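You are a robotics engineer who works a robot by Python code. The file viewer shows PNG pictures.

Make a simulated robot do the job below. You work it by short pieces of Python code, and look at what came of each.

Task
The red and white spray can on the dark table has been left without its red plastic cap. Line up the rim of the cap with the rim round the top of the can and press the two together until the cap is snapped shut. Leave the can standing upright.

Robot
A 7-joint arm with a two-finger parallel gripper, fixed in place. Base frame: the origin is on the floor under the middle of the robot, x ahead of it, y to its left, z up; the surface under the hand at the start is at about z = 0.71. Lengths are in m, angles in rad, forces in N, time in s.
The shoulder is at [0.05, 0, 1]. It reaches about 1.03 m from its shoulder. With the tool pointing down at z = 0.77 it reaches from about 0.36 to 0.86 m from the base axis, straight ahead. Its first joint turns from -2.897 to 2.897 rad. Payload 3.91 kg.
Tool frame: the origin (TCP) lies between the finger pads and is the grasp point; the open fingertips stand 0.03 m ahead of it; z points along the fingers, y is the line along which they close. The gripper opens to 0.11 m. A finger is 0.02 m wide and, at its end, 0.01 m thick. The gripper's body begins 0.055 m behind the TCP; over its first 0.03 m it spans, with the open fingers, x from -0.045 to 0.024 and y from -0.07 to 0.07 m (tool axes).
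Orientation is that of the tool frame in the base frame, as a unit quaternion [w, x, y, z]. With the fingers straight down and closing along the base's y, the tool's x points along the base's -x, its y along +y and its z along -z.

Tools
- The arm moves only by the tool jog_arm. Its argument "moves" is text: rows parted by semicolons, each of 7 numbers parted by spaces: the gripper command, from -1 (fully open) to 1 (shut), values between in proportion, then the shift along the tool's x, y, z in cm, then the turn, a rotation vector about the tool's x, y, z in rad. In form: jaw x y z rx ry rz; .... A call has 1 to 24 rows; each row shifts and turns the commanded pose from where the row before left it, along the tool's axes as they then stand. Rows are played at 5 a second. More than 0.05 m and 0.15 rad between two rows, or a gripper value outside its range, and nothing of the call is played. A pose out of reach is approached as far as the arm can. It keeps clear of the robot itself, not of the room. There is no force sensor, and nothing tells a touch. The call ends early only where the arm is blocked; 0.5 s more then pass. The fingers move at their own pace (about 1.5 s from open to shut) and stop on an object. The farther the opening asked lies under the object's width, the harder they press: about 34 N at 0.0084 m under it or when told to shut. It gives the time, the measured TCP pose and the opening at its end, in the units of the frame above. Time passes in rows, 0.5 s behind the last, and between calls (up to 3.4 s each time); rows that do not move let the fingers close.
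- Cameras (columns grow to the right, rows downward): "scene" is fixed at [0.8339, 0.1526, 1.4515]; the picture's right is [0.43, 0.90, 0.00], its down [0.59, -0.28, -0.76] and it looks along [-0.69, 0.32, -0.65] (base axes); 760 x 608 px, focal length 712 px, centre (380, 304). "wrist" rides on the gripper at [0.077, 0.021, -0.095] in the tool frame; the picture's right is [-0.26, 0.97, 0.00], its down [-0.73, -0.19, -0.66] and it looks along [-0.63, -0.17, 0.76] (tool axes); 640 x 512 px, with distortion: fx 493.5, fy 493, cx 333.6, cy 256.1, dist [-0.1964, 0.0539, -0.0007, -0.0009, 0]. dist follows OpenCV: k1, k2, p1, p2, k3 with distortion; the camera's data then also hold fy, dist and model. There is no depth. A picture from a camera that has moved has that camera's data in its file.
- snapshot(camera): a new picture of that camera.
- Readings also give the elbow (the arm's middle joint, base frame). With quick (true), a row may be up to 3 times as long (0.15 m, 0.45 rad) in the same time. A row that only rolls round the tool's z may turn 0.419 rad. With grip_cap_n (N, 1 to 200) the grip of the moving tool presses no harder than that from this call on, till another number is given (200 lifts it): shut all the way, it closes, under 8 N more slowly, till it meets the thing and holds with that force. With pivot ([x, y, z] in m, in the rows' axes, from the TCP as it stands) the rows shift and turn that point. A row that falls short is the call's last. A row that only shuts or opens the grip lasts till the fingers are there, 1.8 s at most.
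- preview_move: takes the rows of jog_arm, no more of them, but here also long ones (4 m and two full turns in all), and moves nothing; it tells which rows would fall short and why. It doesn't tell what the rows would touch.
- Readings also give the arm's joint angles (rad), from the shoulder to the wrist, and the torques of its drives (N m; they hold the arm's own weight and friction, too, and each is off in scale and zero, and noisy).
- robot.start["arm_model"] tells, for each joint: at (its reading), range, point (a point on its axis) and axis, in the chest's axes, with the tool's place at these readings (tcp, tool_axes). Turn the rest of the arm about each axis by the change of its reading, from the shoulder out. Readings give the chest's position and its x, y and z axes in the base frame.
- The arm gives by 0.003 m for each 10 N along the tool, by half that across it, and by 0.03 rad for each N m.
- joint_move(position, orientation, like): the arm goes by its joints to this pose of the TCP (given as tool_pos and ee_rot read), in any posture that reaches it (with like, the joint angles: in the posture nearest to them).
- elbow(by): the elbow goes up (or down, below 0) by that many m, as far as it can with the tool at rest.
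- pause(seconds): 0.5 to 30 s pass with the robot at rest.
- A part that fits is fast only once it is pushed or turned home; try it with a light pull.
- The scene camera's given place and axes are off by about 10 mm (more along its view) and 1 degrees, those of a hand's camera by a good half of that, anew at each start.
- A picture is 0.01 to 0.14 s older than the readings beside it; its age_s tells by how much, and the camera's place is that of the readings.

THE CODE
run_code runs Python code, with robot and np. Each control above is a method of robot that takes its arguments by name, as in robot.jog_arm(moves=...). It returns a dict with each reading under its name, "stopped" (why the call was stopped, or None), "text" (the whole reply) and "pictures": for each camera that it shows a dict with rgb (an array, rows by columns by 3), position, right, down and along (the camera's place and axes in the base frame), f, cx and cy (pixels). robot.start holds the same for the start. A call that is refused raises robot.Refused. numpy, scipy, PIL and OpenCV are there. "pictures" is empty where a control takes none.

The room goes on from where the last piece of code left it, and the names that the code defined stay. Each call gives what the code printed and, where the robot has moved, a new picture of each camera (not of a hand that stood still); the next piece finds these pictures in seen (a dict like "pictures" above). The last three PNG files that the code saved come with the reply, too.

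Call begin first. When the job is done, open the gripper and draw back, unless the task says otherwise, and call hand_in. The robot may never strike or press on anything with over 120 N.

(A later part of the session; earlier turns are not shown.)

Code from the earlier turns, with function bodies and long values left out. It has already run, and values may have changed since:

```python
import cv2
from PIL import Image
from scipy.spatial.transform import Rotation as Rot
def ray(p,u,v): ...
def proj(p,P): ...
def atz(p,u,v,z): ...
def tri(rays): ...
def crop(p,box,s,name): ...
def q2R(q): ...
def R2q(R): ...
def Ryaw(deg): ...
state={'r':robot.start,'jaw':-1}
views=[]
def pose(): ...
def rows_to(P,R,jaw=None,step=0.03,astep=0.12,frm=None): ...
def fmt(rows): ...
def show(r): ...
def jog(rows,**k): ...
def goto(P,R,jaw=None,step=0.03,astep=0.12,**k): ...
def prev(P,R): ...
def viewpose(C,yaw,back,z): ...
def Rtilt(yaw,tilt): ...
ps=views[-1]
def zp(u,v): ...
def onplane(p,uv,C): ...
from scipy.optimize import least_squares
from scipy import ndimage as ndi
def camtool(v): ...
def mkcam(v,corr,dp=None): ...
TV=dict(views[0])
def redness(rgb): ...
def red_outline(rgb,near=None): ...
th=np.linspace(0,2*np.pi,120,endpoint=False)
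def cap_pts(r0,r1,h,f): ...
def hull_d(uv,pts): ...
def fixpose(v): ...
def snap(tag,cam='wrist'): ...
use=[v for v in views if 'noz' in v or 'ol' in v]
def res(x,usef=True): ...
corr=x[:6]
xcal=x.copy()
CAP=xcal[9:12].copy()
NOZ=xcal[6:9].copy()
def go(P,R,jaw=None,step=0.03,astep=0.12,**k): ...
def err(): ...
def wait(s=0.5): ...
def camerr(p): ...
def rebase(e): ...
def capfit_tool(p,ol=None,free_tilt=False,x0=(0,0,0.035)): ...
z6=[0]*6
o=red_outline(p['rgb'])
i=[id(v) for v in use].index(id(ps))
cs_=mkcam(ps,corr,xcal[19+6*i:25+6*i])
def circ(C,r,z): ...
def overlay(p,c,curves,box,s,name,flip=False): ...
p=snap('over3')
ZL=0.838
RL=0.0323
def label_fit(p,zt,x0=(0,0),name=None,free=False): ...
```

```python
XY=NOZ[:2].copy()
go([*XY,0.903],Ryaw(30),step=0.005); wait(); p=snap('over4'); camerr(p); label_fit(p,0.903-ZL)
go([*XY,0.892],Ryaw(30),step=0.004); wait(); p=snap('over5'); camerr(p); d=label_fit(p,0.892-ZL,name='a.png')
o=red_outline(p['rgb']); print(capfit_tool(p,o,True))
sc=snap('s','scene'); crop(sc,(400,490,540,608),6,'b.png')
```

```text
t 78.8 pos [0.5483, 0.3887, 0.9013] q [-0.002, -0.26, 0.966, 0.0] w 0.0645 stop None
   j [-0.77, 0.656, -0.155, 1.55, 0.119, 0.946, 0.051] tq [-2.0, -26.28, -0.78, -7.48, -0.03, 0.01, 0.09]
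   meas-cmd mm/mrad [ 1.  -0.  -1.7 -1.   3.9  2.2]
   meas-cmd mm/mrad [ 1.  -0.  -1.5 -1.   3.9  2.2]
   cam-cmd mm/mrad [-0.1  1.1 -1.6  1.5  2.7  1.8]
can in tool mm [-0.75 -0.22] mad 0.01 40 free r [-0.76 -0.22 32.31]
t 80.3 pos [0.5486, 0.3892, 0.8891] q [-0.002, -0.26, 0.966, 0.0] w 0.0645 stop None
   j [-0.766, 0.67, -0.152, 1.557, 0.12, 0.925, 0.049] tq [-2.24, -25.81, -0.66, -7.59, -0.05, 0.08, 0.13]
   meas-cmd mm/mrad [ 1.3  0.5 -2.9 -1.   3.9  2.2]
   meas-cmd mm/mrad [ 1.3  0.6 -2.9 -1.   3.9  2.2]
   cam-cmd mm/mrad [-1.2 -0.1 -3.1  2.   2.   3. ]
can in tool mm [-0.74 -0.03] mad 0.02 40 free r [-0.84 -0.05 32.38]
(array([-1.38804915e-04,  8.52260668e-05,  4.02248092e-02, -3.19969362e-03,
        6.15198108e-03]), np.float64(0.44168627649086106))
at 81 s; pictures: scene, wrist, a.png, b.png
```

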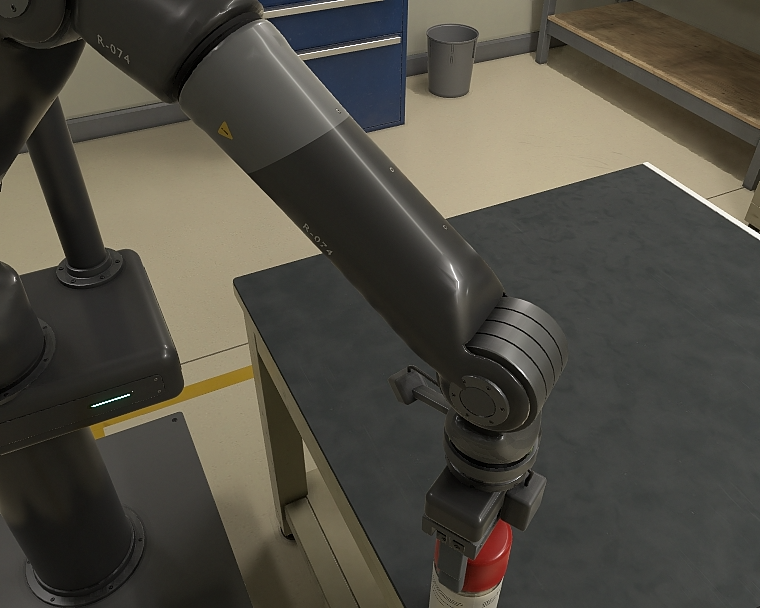

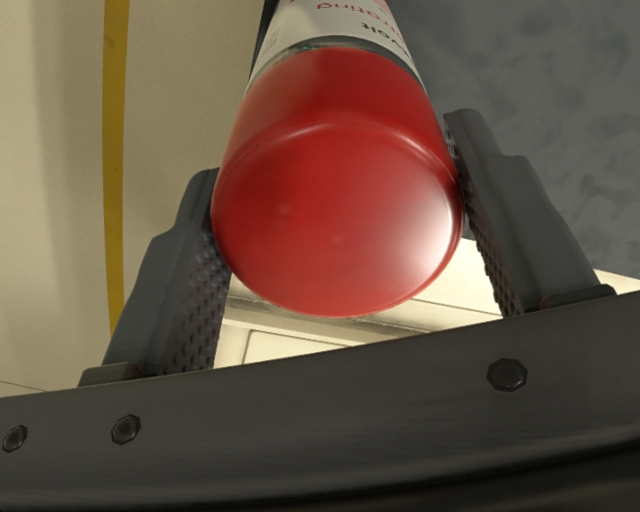

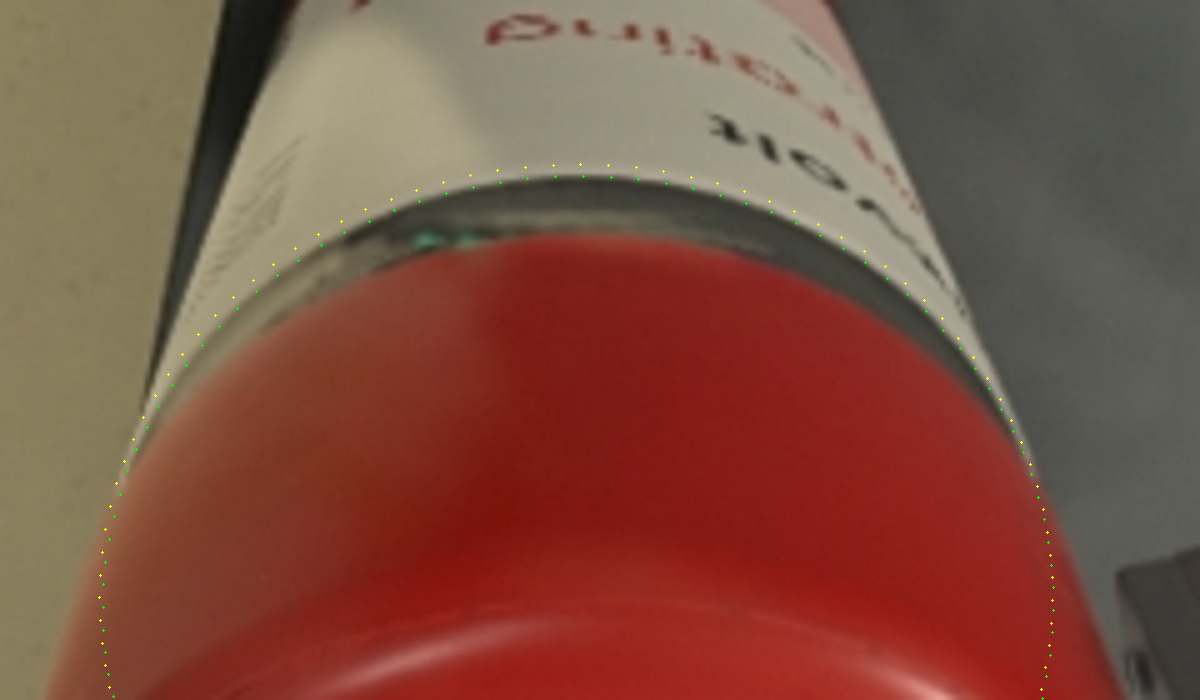

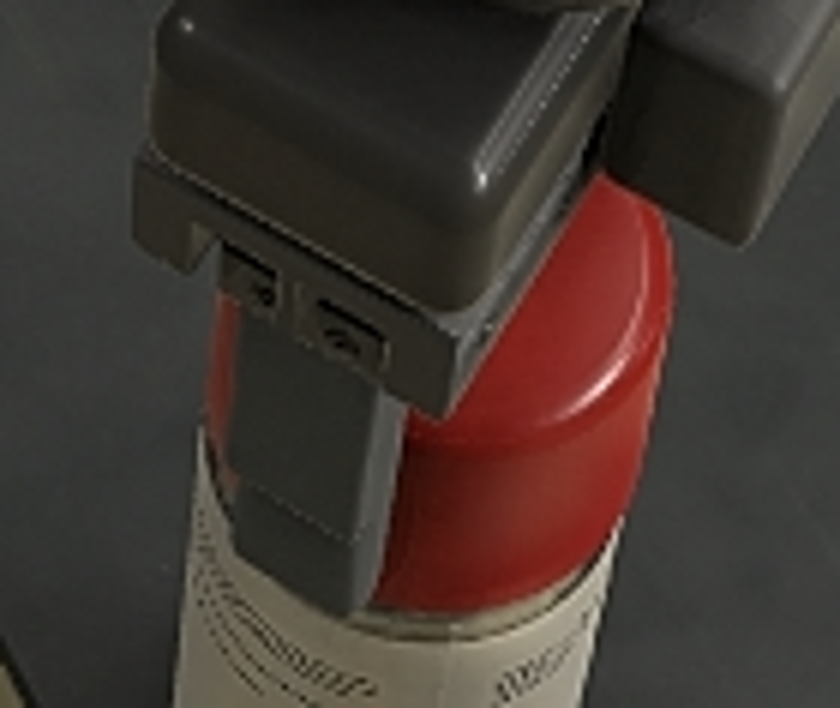

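```python
am=robot.start['arm_model']
def fk(q):
    pts=[np.array(a,float) for a in am['point']]; ax=[np.array(a,float) for a in am['axis']]; tcp=np.array(am['tcp'],float)
    for i in range(7):
        R=Rot.from_rotvec(ax[i]/np.linalg.norm(ax[i])*(q[i]-am['at'][i])).as_matrix()
        for j in range(i+1,7): pts[j]=pts[i]+R@(pts[j]-pts[i]); ax[j]=R@ax[j]
        tcp=pts[i]+R@(tcp-pts[i])
    J=np.array([np.cross(a,tcp-p_) for a,p_ in zip(ax,pts)])
    return tcp+np.array([0,0,0.9994]),J
tq0=np.array([-2.15,-25.9,-0.7,-7.58,-0.04,0,0.11])
def force(r):
    t,J=fk(r['joint angles']); dt=np.array(r['joint torques'])-tq0
    F=np.linalg.lstsq(J,dt,rcond=None)[0]; fz=(J[:,2]@dt)/(J[:,2]@J[:,2])
    print('   fk',t.round(4),'F on world',F.round(1),'fz only',fz.round(1)); return fz
def gap(p):
    g=p['rgb'].astype(float)[:80,328:344].mean(1); 
    b=g[:,2]; rd=g[:,0]-g[:,1]
    d=np.gradient(b); k=20+np.argmin(d[20:]); kk=k+0.5*(d[k-1]-d[k+1])/(d[k-1]-2*d[k]+d[k+1])
    d=np.gradient(rd); k=35+np.argmax(d[35:]); k2=k+0.5*(d[k-1]-d[k+1])/(d[k-1]-2*d[k]+d[k+1])
    print('   label row %.2f cap row %.2f'%(kk,k2))
force(state['r']); gap(p)
for z in (0.889,0.886,0.883,0.880):
    go([*XY,z],Ryaw(30),step=0.0015); wait(); fz=force(state['r']); p=snap('dn'); gap(p)
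    if abs(fz)>8: break
sc=snap('s','scene'); crop(sc,(400,490,540,608),6,'b.png'); crop(p,(220,0,460,140),5,'a.png')
```

```text
fk [0.549  0.3881 0.8897] F on world [-0.  -0.3  0.1] fz only -0.0
   label row 34.82 cap row 46.47
t 81.5 pos [0.5488, 0.3884, 0.8876] q [-0.002, -0.26, 0.966, 0.0] w 0.0645 stop None
   j [-0.766, 0.672, -0.152, 1.557, 0.12, 0.923, 0.049] tq [-1.97, -25.42, -0.51, -7.4, 0.01, -0.1, 0.1]
   meas-cmd mm/mrad [ 1.5 -0.3 -1.4 -1.   3.9  2.2]
   meas-cmd mm/mrad [ 1.7  0.3 -1.1 -1.   3.9  2.2]
   fk [0.5492 0.3881 0.8872] F on world [-0.4 -0.5  0.2] fz only -0.0
   label row 36.33 cap row 46.47
t 82.8 pos [0.5484, 0.3886, 0.8858] q [-0.002, -0.26, 0.966, 0.0] w 0.0647 stop None
   j [-0.766, 0.674, -0.15, 1.56, 0.12, 0.916, 0.049] tq [-1.9, -25.29, -0.68, -7.67, -0.02, -0.11, 0.13]
   meas-cmd mm/mrad [ 1.1 -0.1 -0.2 -1.   3.9  2.2]
   meas-cmd mm/mrad [ 1.1 -0.5 -1.1 -1.   3.9  2.2]
   fk [0.5485 0.3888 0.8855] F on world [-0.2 -0.3  0.3] fz only 0.1
   label row 39.78 cap row 46.42
t 84.2 pos [0.5475, 0.3895, 0.8821] q [-0.002, -0.26, 0.966, 0.0] w 0.0647 stop None
   j [-0.766, 0.681, -0.15, 1.562, 0.12, 0.911, 0.051] tq [-2.55, -26.12, -0.85, -7.12, -0.04, -0.14, 0.15]
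   meas-cmd mm/mrad [ 0.2  0.8 -0.9 -1.   3.9  2.2]
   meas-cmd mm/mrad [ 0.2  0.8 -0.9 -1.   3.9  2.2]
   fk [0.5484 0.3888 0.881 ] F on world [-1.  -0.6  0.4] fz only -0.1
   label row 43.92 cap row 46.44
t 85.6 pos [0.548, 0.3893, 0.8821] q [-0.003, -0.26, 0.966, 0.001] w 0.0647 stop None
   j [-0.763, 0.682, -0.147, 1.559, 0.124, 0.913, 0.047] tq [0.13, -20.24, -1.61, -4.52, -0.41, -0.51, 0.06]
   meas-cmd mm/mrad [0.7 0.6 2.1 0.4 6.3 2.2]
   meas-cmd mm/mrad [0.7 0.5 2.1 3.3 3.  2.2]
   fk [0.5486 0.3892 0.8816] F on world [ 2.2 -1.6 -9. ] fz only -8.7
   label row 43.67 cap row 46.38
at 86 s; pictures: scene, wrist, b.png, a.png
```

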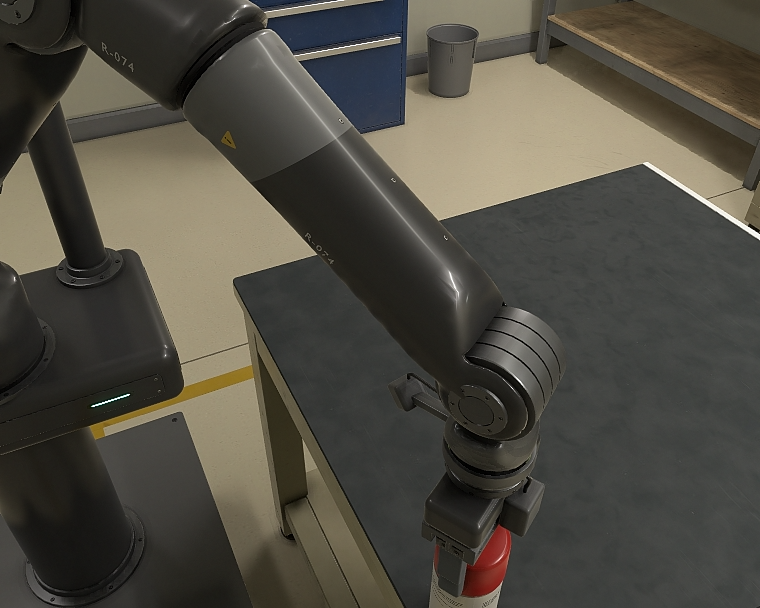

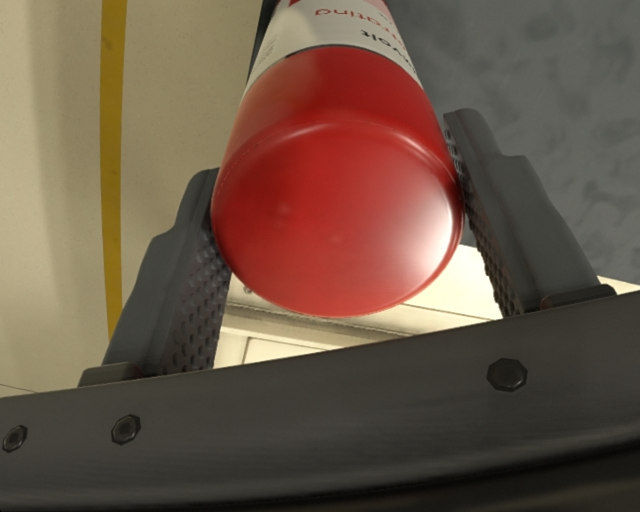

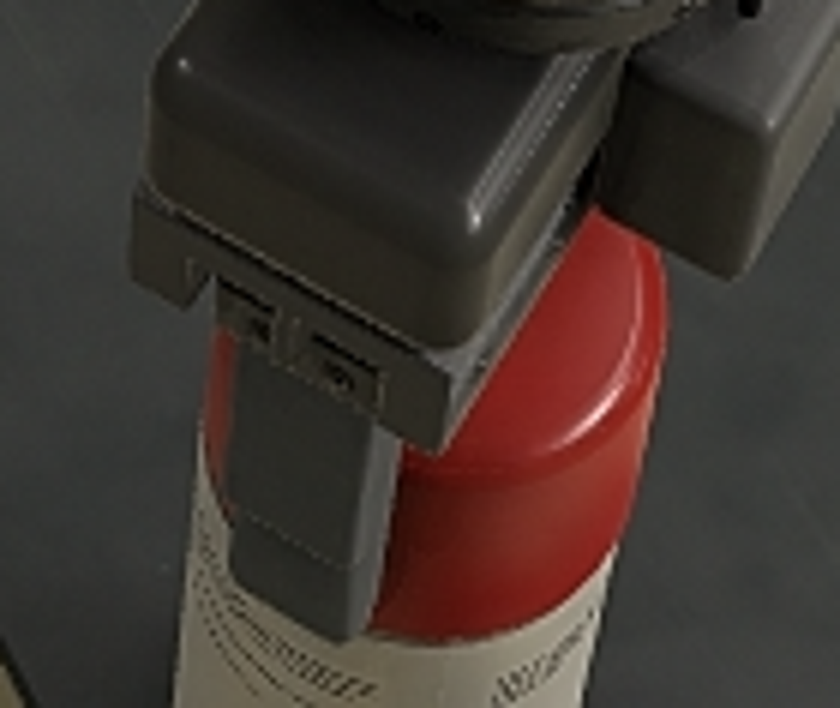

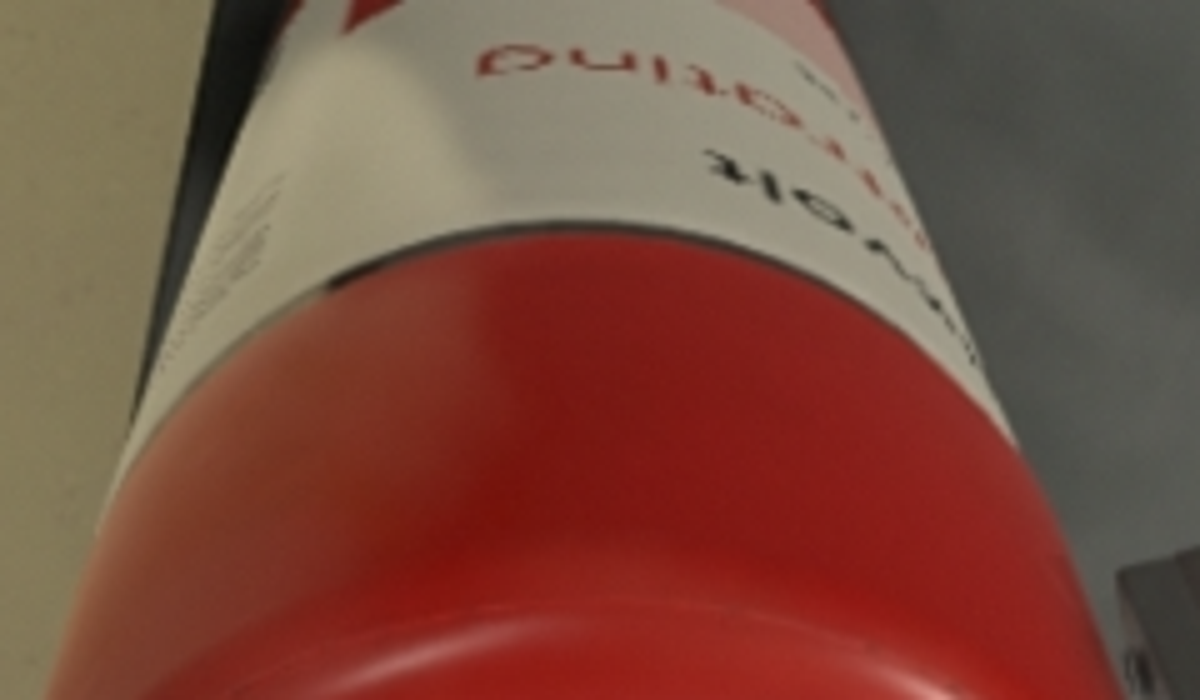

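```python
for z in (0.878,0.876,0.874,0.872):
    go([*XY,z],Ryaw(30),step=0.001); wait(); fz=force(state['r']); p=snap('press'); gap(p)
    if abs(fz)>40: break
sc=snap('s','scene'); crop(sc,(400,490,540,608),6,'b.png'); crop(p,(220,0,460,140),5,'a.png')
```

```text
t 86.8 pos [0.5478, 0.3895, 0.8821] q [-0.001, -0.26, 0.966, 0.0] w 0.0647 stop None
   j [-0.764, 0.682, -0.148, 1.559, 0.12, 0.913, 0.049] tq [-1.65, -19.29, -0.76, -4.37, -0.15, -0.81, 0.09]
   meas-cmd mm/mrad [ 0.5  0.8  4.1 -0.5  1.9  2.2]
   meas-cmd mm/mrad [ 0.5  0.8  4.1 -0.5  1.9  2.2]
   fk [0.5488 0.3887 0.8813] F on world [  1.9   0.8 -10.9] fz only -10.0
   label row 43.68 cap row 46.40
t 88.2 pos [0.5478, 0.3896, 0.8821] q [-0.001, -0.26, 0.966, 0.0] w 0.0647 stop None
   j [-0.766, 0.682, -0.148, 1.559, 0.12, 0.913, 0.051] tq [-2.01, -16.21, -0.41, -3.81, -0.01, -0.73, 0.13]
   meas-cmd mm/mrad [ 0.5  0.9  6.1 -0.5  1.9  2.2]
   meas-cmd mm/mrad [ 0.6  0.9  6.1 -0.5  1.9  2.2]
   fk [0.5488 0.3887 0.8813] F on world [  2.6   1.5 -15.5] fz only -14.3
   label row 43.63 cap row 46.35
t 89.5 pos [0.5479, 0.3896, 0.882] q [-0.001, -0.26, 0.966, 0.0] w 0.0647 stop None
   j [-0.764, 0.682, -0.148, 1.559, 0.12, 0.913, 0.051] tq [-2.23, -11.92, -0.32, -1.77, -0.07, -1.21, 0.14]
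   meas-cmd mm/mrad [ 0.6  0.9  8.  -0.5  1.9  2.2]
   meas-cmd mm/mrad [ 0.6  0.9  8.1 -2.4  1.4  2.2]
   fk [0.5487 0.3903 0.882 ] F on world [  3.5   2.4 -21.9] fz only -20.1
   label row 43.46 cap row 46.23
t 90.7 pos [0.5479, 0.3895, 0.8821] q [-0.001, -0.26, 0.966, -0.001] w 0.0647 stop None
   j [-0.766, 0.682, -0.148, 1.559, 0.12, 0.911, 0.051] tq [-0.82, -11.33, 0.0, -0.38, -0.04, -0.86, 0.05]
   meas-cmd mm/mrad [ 0.6  0.8 10.1 -2.4  1.4  2.2]
   meas-cmd mm/mrad [ 0.6  0.8 10.1  0.   0.   2.2]
   fk [0.5492 0.3889 0.8813] F on world [  2.8   0.6 -23.7] fz only -22.5
   label row 43.34 cap row 46.17
at 91 s; pictures: scene, wrist, b.png, a.png
```

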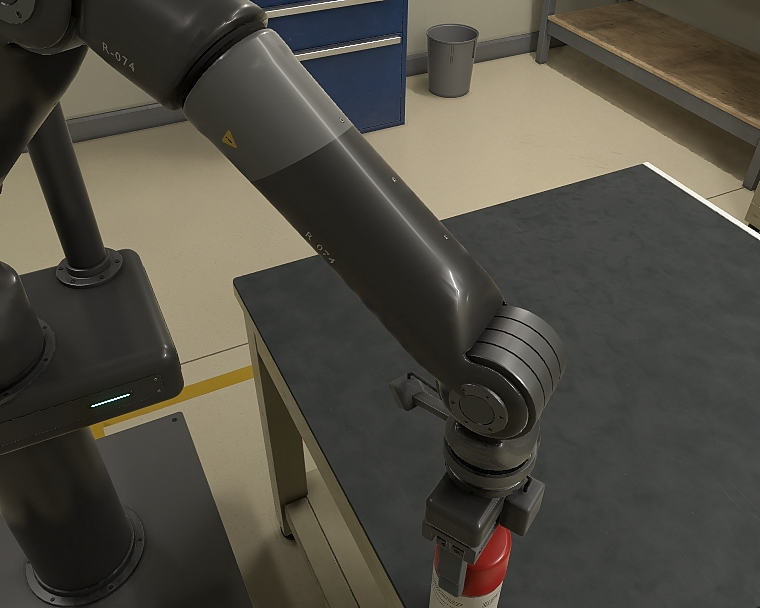

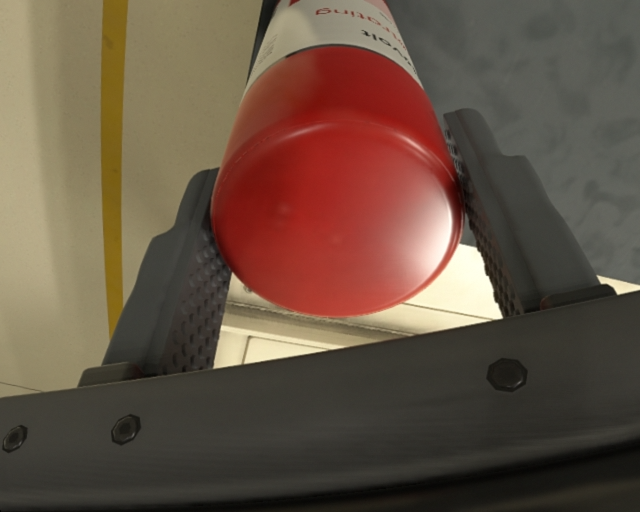

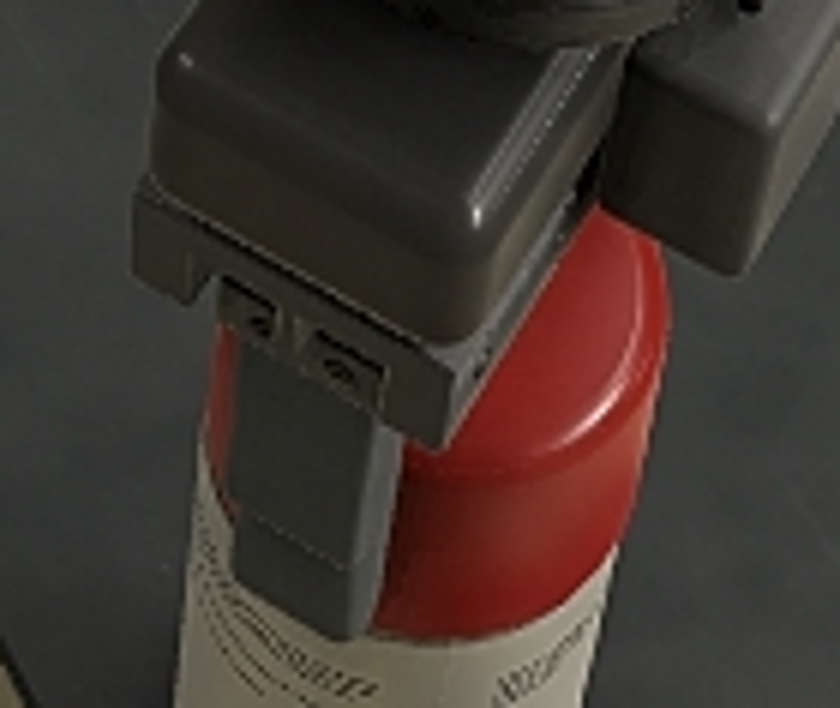

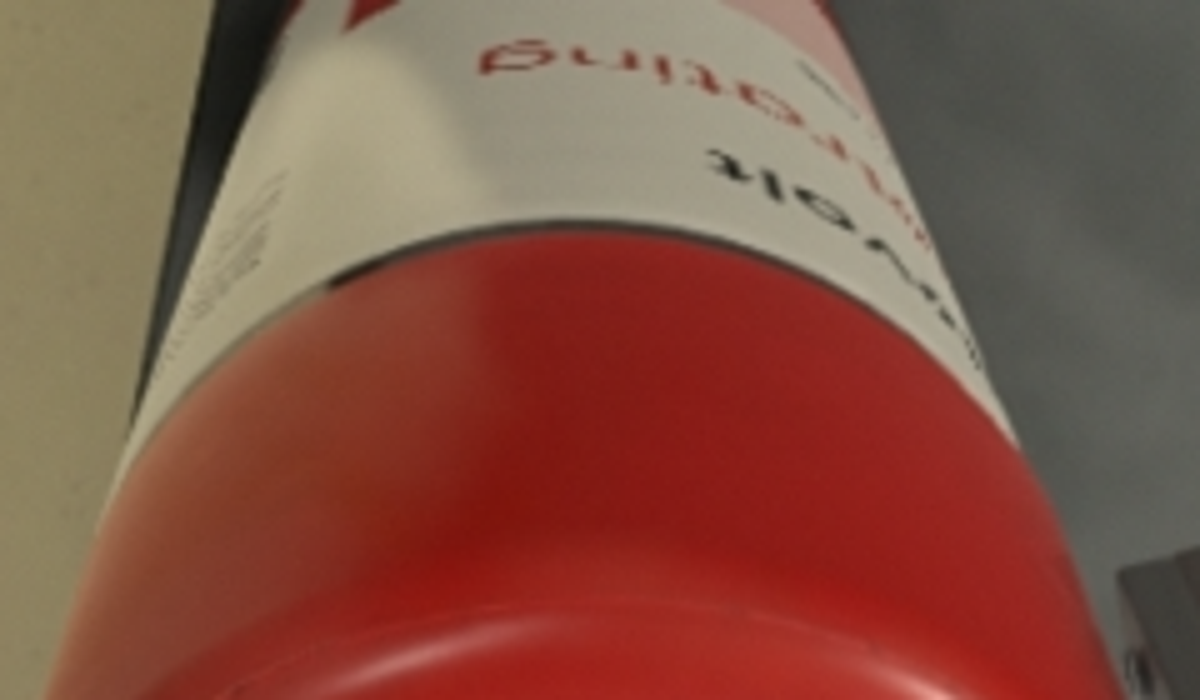

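```python
for z in (0.870,0.868,0.866,0.864):
    go([*XY,z],Ryaw(30),step=0.001); wait(); fz=force(state['r']); p=snap('press'); gap(p)
    if abs(fz)>48 or state['r']['tool_pos'][2]<0.8805: break
sc=snap('s','scene'); crop(sc,(400,490,540,608),6,'b.png'); crop(p,(220,0,460,140),5,'a.png')
```

```text
t 92.0 pos [0.5496, 0.3899, 0.881] q [0.0, -0.261, 0.965, 0.0] w 0.0647 stop None
   j [-0.764, 0.684, -0.148, 1.557, 0.12, 0.911, 0.051] tq [-1.18, -6.96, 0.65, 0.31, 0.16, -1.52, 0.14]
   meas-cmd mm/mrad [ 2.3  1.2 11.   0.   0.   4.7]
   meas-cmd mm/mrad [ 2.4  1.3 10.9  4.4 -0.9  4.7]
   fk [0.5492 0.3895 0.88  ] F on world [  4.2   3.  -29.5] fz only -27.3
   label row 42.93 cap row 45.76
t 93.4 pos [0.5497, 0.3893, 0.8798] q [0.003, -0.261, 0.965, 0.002] w 0.065 stop None
   j [-0.763, 0.682, -0.147, 1.56, 0.12, 0.902, 0.045] tq [-0.52, -6.33, 0.19, 1.87, 0.01, -1.28, 0.2]
   meas-cmd mm/mrad [ 2.4  0.6 11.8  5.4 -4.8  4.7]
   meas-cmd mm/mrad [ 2.3  0.6 11.6  5.4 -4.8  4.7]
   fk [0.5496 0.3896 0.8803] F on world [  5.    1.9 -33. ] fz only -30.8
   label row 43.12 cap row 45.97
at 94 s; pictures: scene, wrist, b.png, a.png
```

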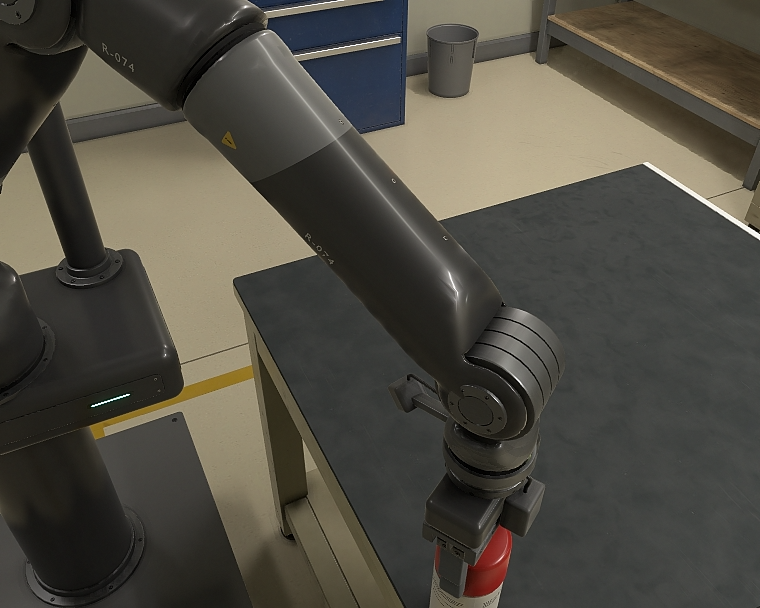

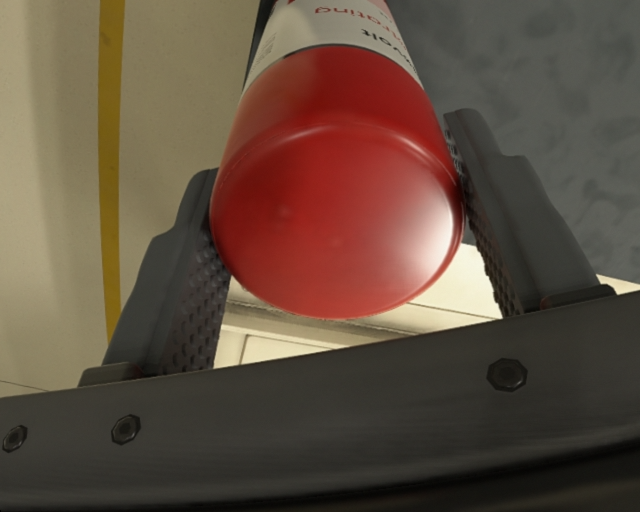

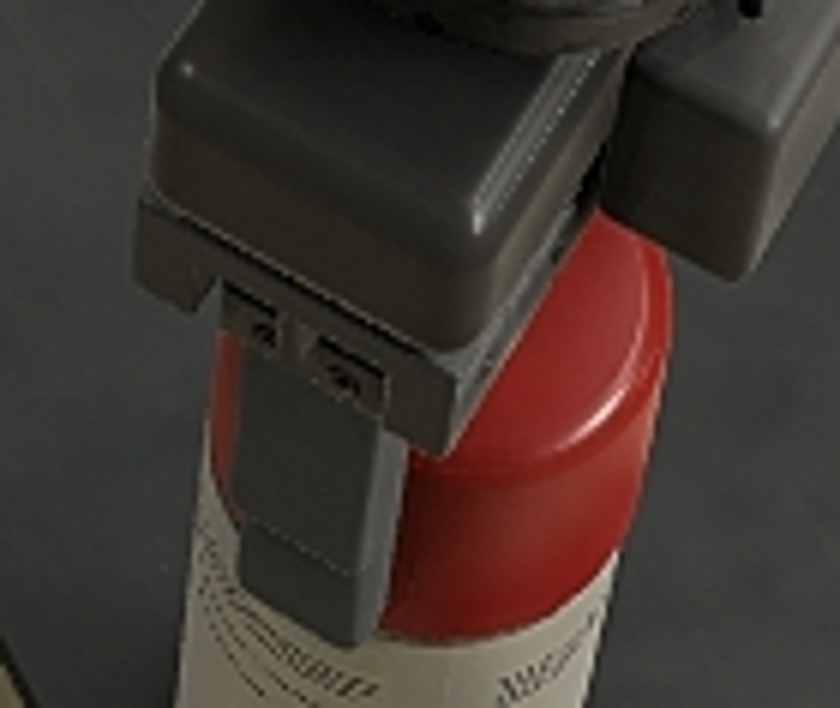

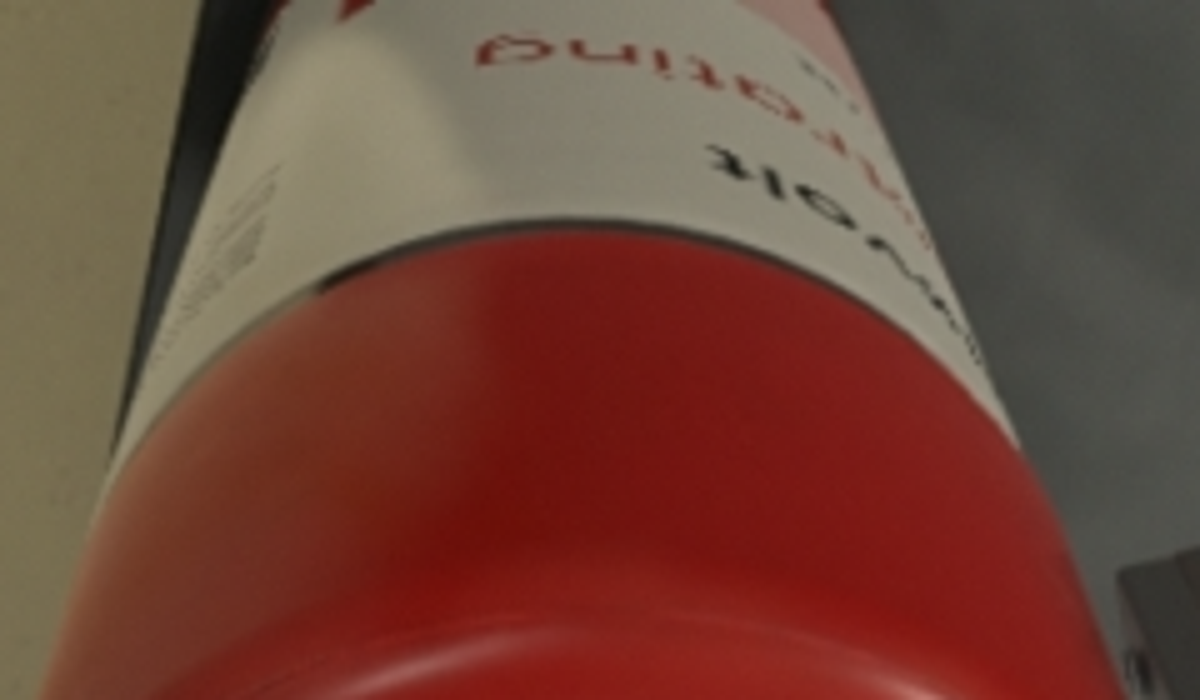

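```python
for z in (0.880,0.883,0.886):
    go([*XY,z],Ryaw(30),step=0.0015); wait(); fz=force(state['r']); p=snap('pull'); gap(p)
sc=snap('s','scene'); crop(sc,(400,490,540,608),6,'b.png'); crop(p,(220,0,460,140),5,'a.png')
```

```text
t 96.0 pos [0.5478, 0.3909, 0.8805] q [0.002, -0.26, 0.966, 0.002] w 0.0648 stop None
   j [-0.763, 0.679, -0.145, 1.566, 0.12, 0.899, 0.049] tq [-2.76, -20.7, 0.01, -4.52, 0.15, 0.09, 0.21]
   meas-cmd mm/mrad [ 0.5  2.2  0.5  4.9 -2.8  2.2]
   meas-cmd mm/mrad [ 0.5  2.3  0.5  6.8 -2.3  0.3]
   fk [0.5486 0.3894 0.8807] F on world [-0.6  0.4 -8. ] fz only -8.1
   label row 44.06 cap row 46.29
t 97.3 pos [0.5474, 0.3908, 0.8806] q [0.002, -0.259, 0.966, 0.004] w 0.0648 stop None
   j [-0.763, 0.677, -0.145, 1.569, 0.122, 0.897, 0.051] tq [-1.66, -23.41, -0.4, -5.93, -0.12, 0.57, 0.03]
   meas-cmd mm/mrad [ 0.1  2.1 -2.4  8.8 -1.8  0.3]
   meas-cmd mm/mrad [ 0.3  2.  -2.5 10.7 -1.3  4.7]
   fk [0.5485 0.3899 0.8816] F on world [-1.6 -1.9 -2.7] fz only -3.7
   label row 44.15 cap row 46.36
t 98.8 pos [0.5476, 0.3883, 0.8823] q [-0.002, -0.26, 0.966, 0.0] w 0.0648 stop None
   j [-0.764, 0.677, -0.147, 1.566, 0.119, 0.911, 0.052] tq [-2.14, -28.22, -0.91, -8.59, -0.1, -0.05, 0.13]
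   meas-cmd mm/mrad [ 0.3 -0.4 -3.7 -1.   3.9  2.2]
   meas-cmd mm/mrad [ 0.5 -0.2 -3.3 -0.5  1.9  2.2]
   fk [0.5478 0.3882 0.8827] F on world [-0.3 -0.6  3.7] fz only 3.5
   label row 44.22 cap row 46.38
at 99 s; pictures: scene, wrist, b.png, a.png
```

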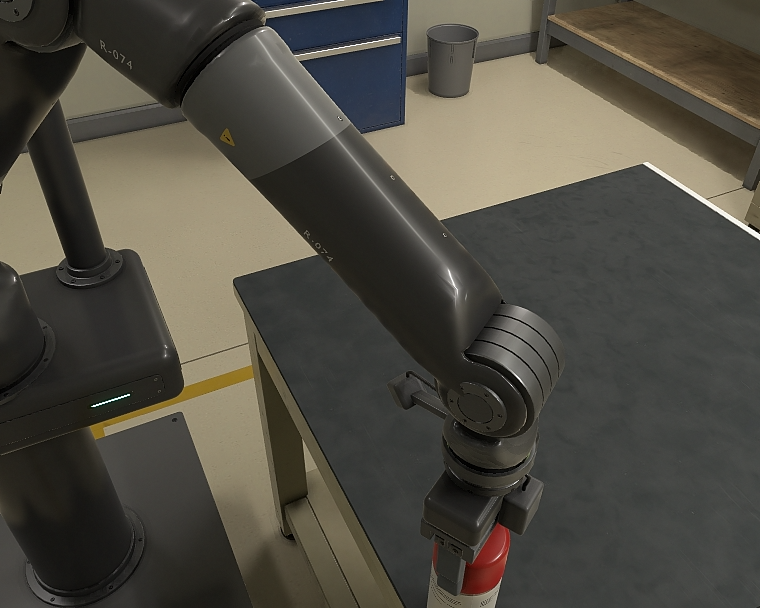

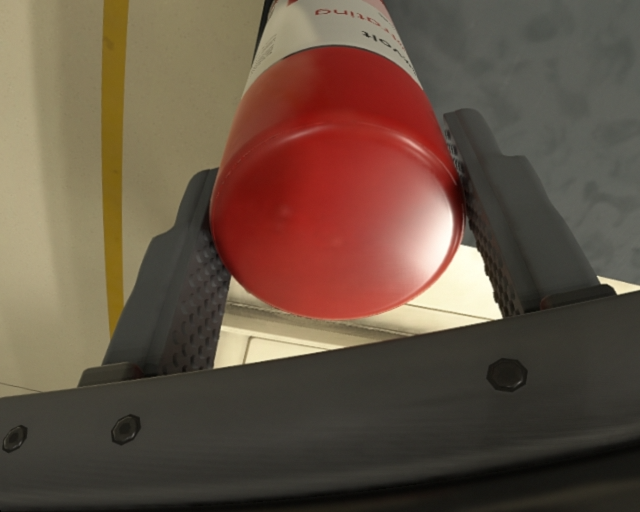

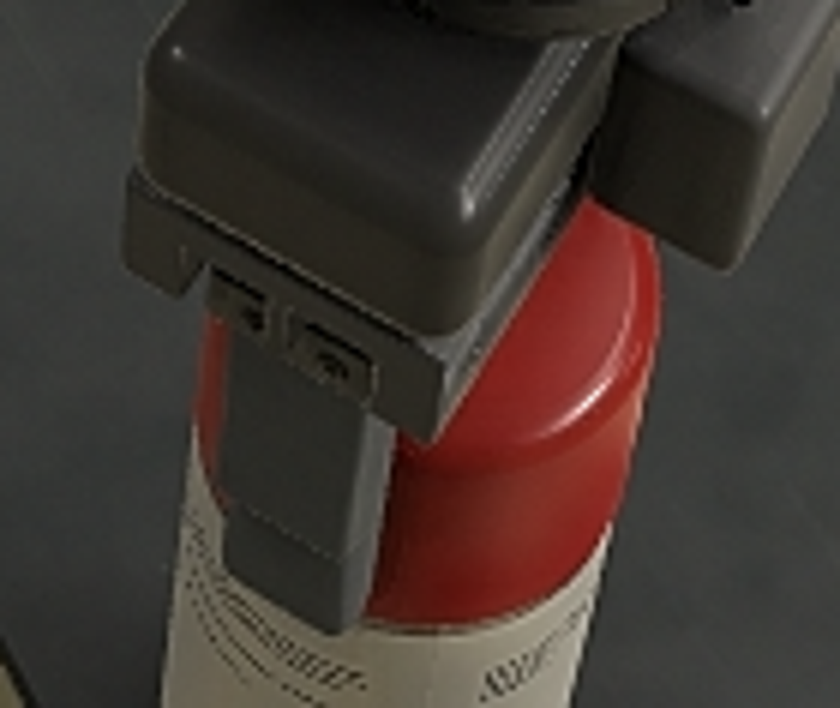

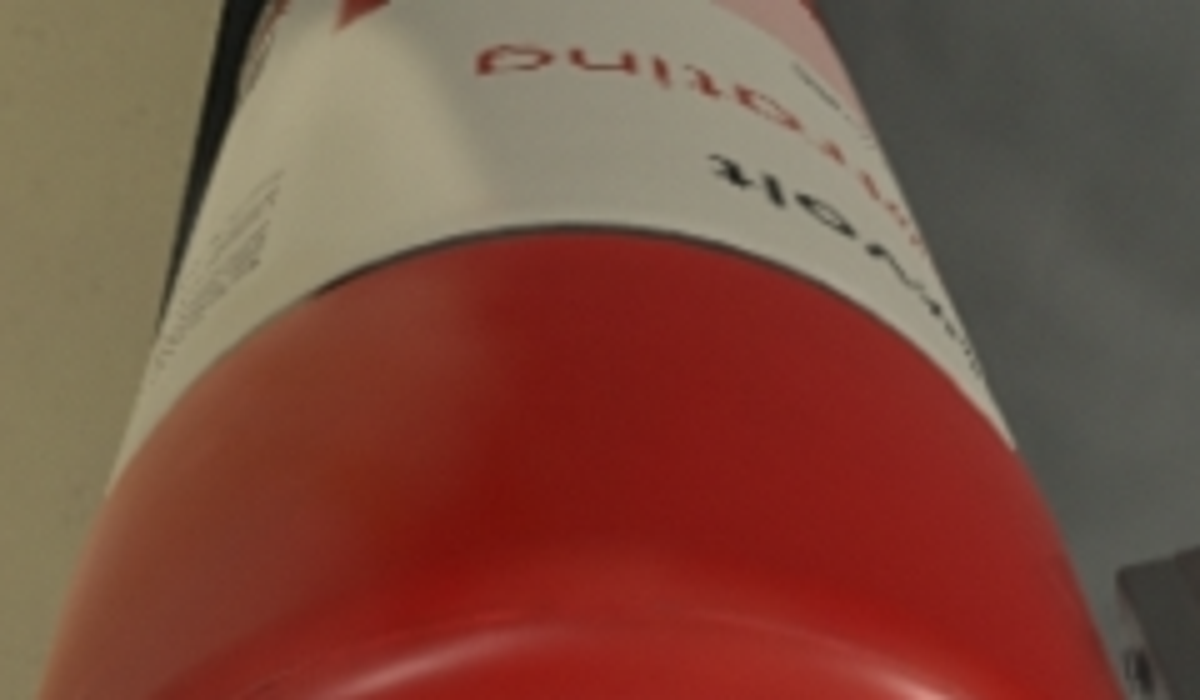

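```python
go([*XY,0.890],Ryaw(30),step=0.0015); wait(1.0); fz=force(state['r']); p=snap('pull'); gap(p)
sc=snap('s','scene'); crop(sc,(400,490,540,608),6,'a.png')
for z in (0.885,0.882):
    go([*XY,z],Ryaw(30),step=0.001); wait(); fz=force(state['r']); p=snap('down'); gap(p)
sc=snap('s','scene'); crop(sc,(400,490,540,608),6,'b.png')
```

```text
t 100.0 pos [0.5475, 0.3881, 0.8855] q [-0.001, -0.26, 0.966, 0.0] w 0.0648 stop None
   j [-0.763, 0.672, -0.147, 1.564, 0.117, 0.916, 0.052] tq [-2.49, -27.6, -0.96, -8.51, -0.08, 0.02, 0.12]
   meas-cmd mm/mrad [ 0.2 -0.6 -4.5 -0.5  1.9  2.2]
   meas-cmd mm/mrad [ 0.2 -0.5 -4.5 -0.5  1.9  2.2]
   fk [0.5475 0.3878 0.8859] F on world [-0.4 -0.6  3. ] fz only 2.7
   label row 44.21 cap row 46.37
t 102.6 pos [0.5479, 0.3886, 0.881] q [-0.001, -0.26, 0.966, 0.001] w 0.0648 stop None
   j [-0.761, 0.679, -0.145, 1.564, 0.119, 0.908, 0.051] tq [-2.32, -27.49, -0.81, -7.65, -0.09, -0.09, 0.14]
   meas-cmd mm/mrad [ 0.6 -0.1 -4.   1.4  2.4  2.2]
   meas-cmd mm/mrad [ 0.6 -0.1 -4.  -0.5  1.9  2.2]
   fk [0.5471 0.3882 0.8807] F on world [-0.8 -0.6  2.1] fz only 1.6
   label row 44.22 cap row 46.37
t 104.4 pos [0.5484, 0.3892, 0.8809] q [-0.001, -0.26, 0.966, -0.001] w 0.0648 stop None
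   j [-0.764, 0.681, -0.145, 1.562, 0.117, 0.909, 0.054] tq [-2.14, -21.92, 0.33, -5.92, 0.24, -0.41, 0.06]
   meas-cmd mm/mrad [ 1.1  0.5 -1.1 -2.4  1.4  2.2]
   meas-cmd mm/mrad [ 1.4  0.1 -1.2 -0.5  1.9  2.2]
   fk [0.549  0.3878 0.8808] F on world [ 0.2  1.5 -6.5] fz only -6.0
   label row 44.12 cap row 46.29
at 105 s; pictures: scene, wrist, a.png, b.png
```

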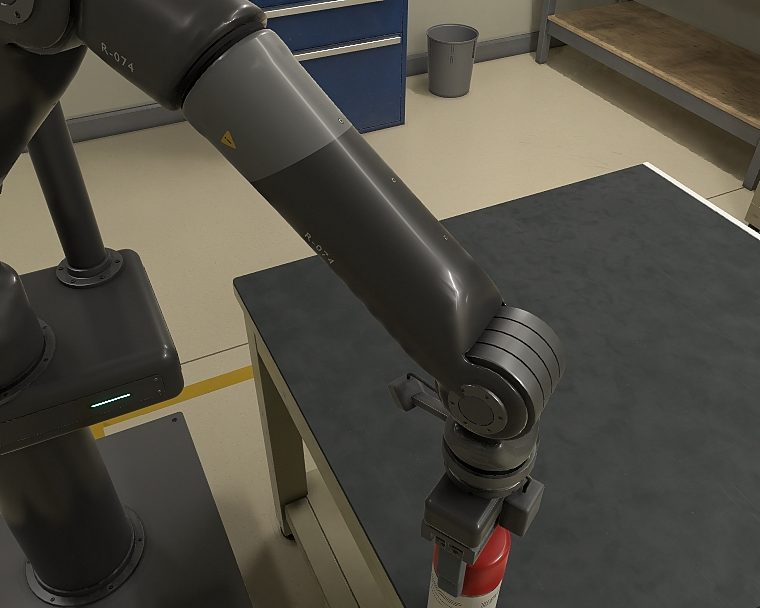

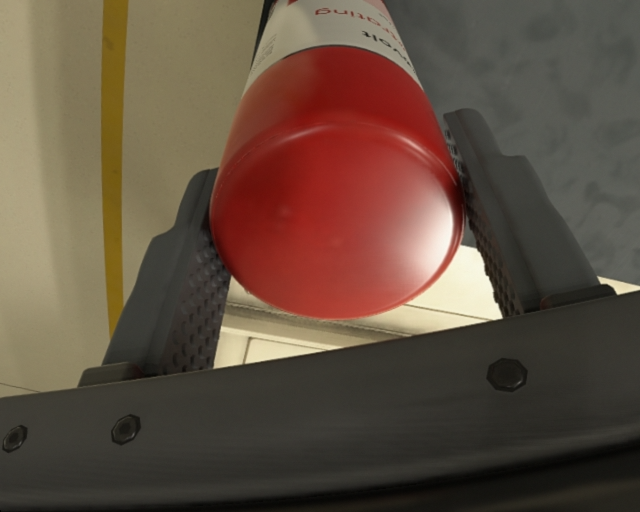

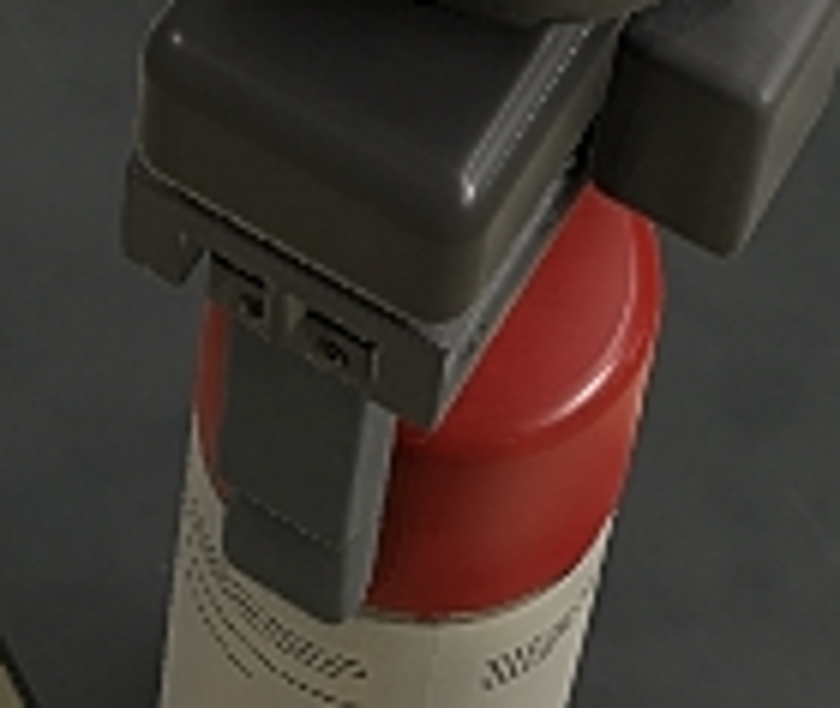

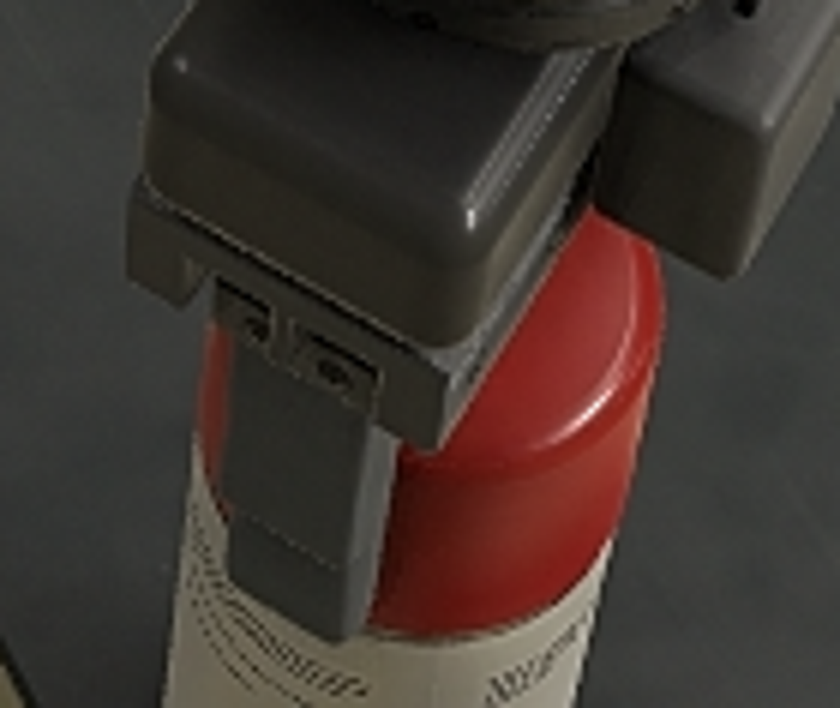

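```python
go([*XY,0.8835],Ryaw(30),step=0.001); 
jog([[-0.3]+z6]*3); jog([[-1]+z6]*4)
go([*XY,0.96],Ryaw(30),step=0.012)
sc1=snap('s','scene'); crop(sc1,(400,490,540,608),6,'b.png')
go([0.42,0.42,0.98],Ryaw(0))
go([0.42,0.42,0.95],Rtilt(0,42))
go([0.43,0.42,0.86],Rtilt(0,42)); wait(); p=snap('side2'); ps2=p
overlay(p,mkcam(p,corr),[],(220,170,420,350),5,'a.png',True)
```

```text
t 105.7 pos [0.5486, 0.3893, 0.8809] q [-0.002, -0.26, 0.966, -0.001] w 0.0648 stop None
   j [-0.764, 0.681, -0.147, 1.56, 0.115, 0.913, 0.054] tq [-2.43, -24.72, 0.16, -6.93, 0.22, -0.38, 0.1]
   meas-cmd mm/mrad [ 1.3  0.6 -2.6 -3.   3.3  2.2]
t 107.0 pos [0.5493, 0.389, 0.88] q [-0.002, -0.26, 0.966, -0.001] w 0.0716 stop None
   j [-0.763, 0.682, -0.145, 1.56, 0.117, 0.909, 0.054] tq [-2.15, -26.3, -0.71, -7.23, -0.05, -0.01, 0.09]
t 108.8 pos [0.5494, 0.3892, 0.8804] q [-0.002, -0.26, 0.966, -0.001] w 0.1097 stop None
   j [-0.763, 0.682, -0.145, 1.56, 0.115, 0.911, 0.054] tq [-2.02, -25.95, -0.53, -7.36, 0.0, 0.0, 0.09]
t 110.6 pos [0.5497, 0.3892, 0.9577] q [-0.002, -0.26, 0.966, -0.001] w 0.1097 stop None
   j [-0.778, 0.597, -0.169, 1.497, 0.108, 1.059, 0.059] tq [-1.82, -24.46, -0.84, -8.09, -0.05, 0.05, 0.11]
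   meas-cmd mm/mrad [ 2.4  0.5 -2.3 -3.   3.3  2.2]
t 112.0 pos [0.423, 0.4194, 0.9759] q [-0.001, -0.001, 1.0, 0.002] w 0.1097 stop None
   j [-1.04, 0.422, -0.253, 1.742, 0.129, 0.991, 0.737] tq [-1.38, -20.19, -0.73, -7.98, 0.08, 0.05, 0.06]
   meas-cmd mm/mrad [ 3.  -0.6 -4.1  4.   2.   2. ]
t 113.8 pos [0.4206, 0.4177, 0.9474] q [0.356, 0.0, 0.934, 0.003] w 0.1097 stop None
   j [-1.742, 0.496, -0.826, 2.063, -0.682, 0.414, 1.641] tq [-2.15, -16.74, -4.37, -6.27, -0.42, -0.01, 0.15]
   meas-cmd mm/mrad [ 0.6 -2.3 -2.6  5.6  4.7  2.2]
t 115.1 pos [0.4327, 0.4201, 0.8579] q [0.355, -0.001, 0.935, 0.002] w 0.1097 stop None
   j [-1.709, 0.73, -0.829, 2.072, -0.656, 0.209, 1.744] tq [-2.32, -20.6, -6.38, -4.39, -0.27, -0.01, 0.13]
   meas-cmd mm/mrad [ 2.7  0.1 -2.1  3.   7.3  3.3]
   meas-cmd mm/mrad [ 2.7  0.  -1.9  3.   7.3  3.3]
at 116 s; pictures: scene, wrist, b.png, a.png
```

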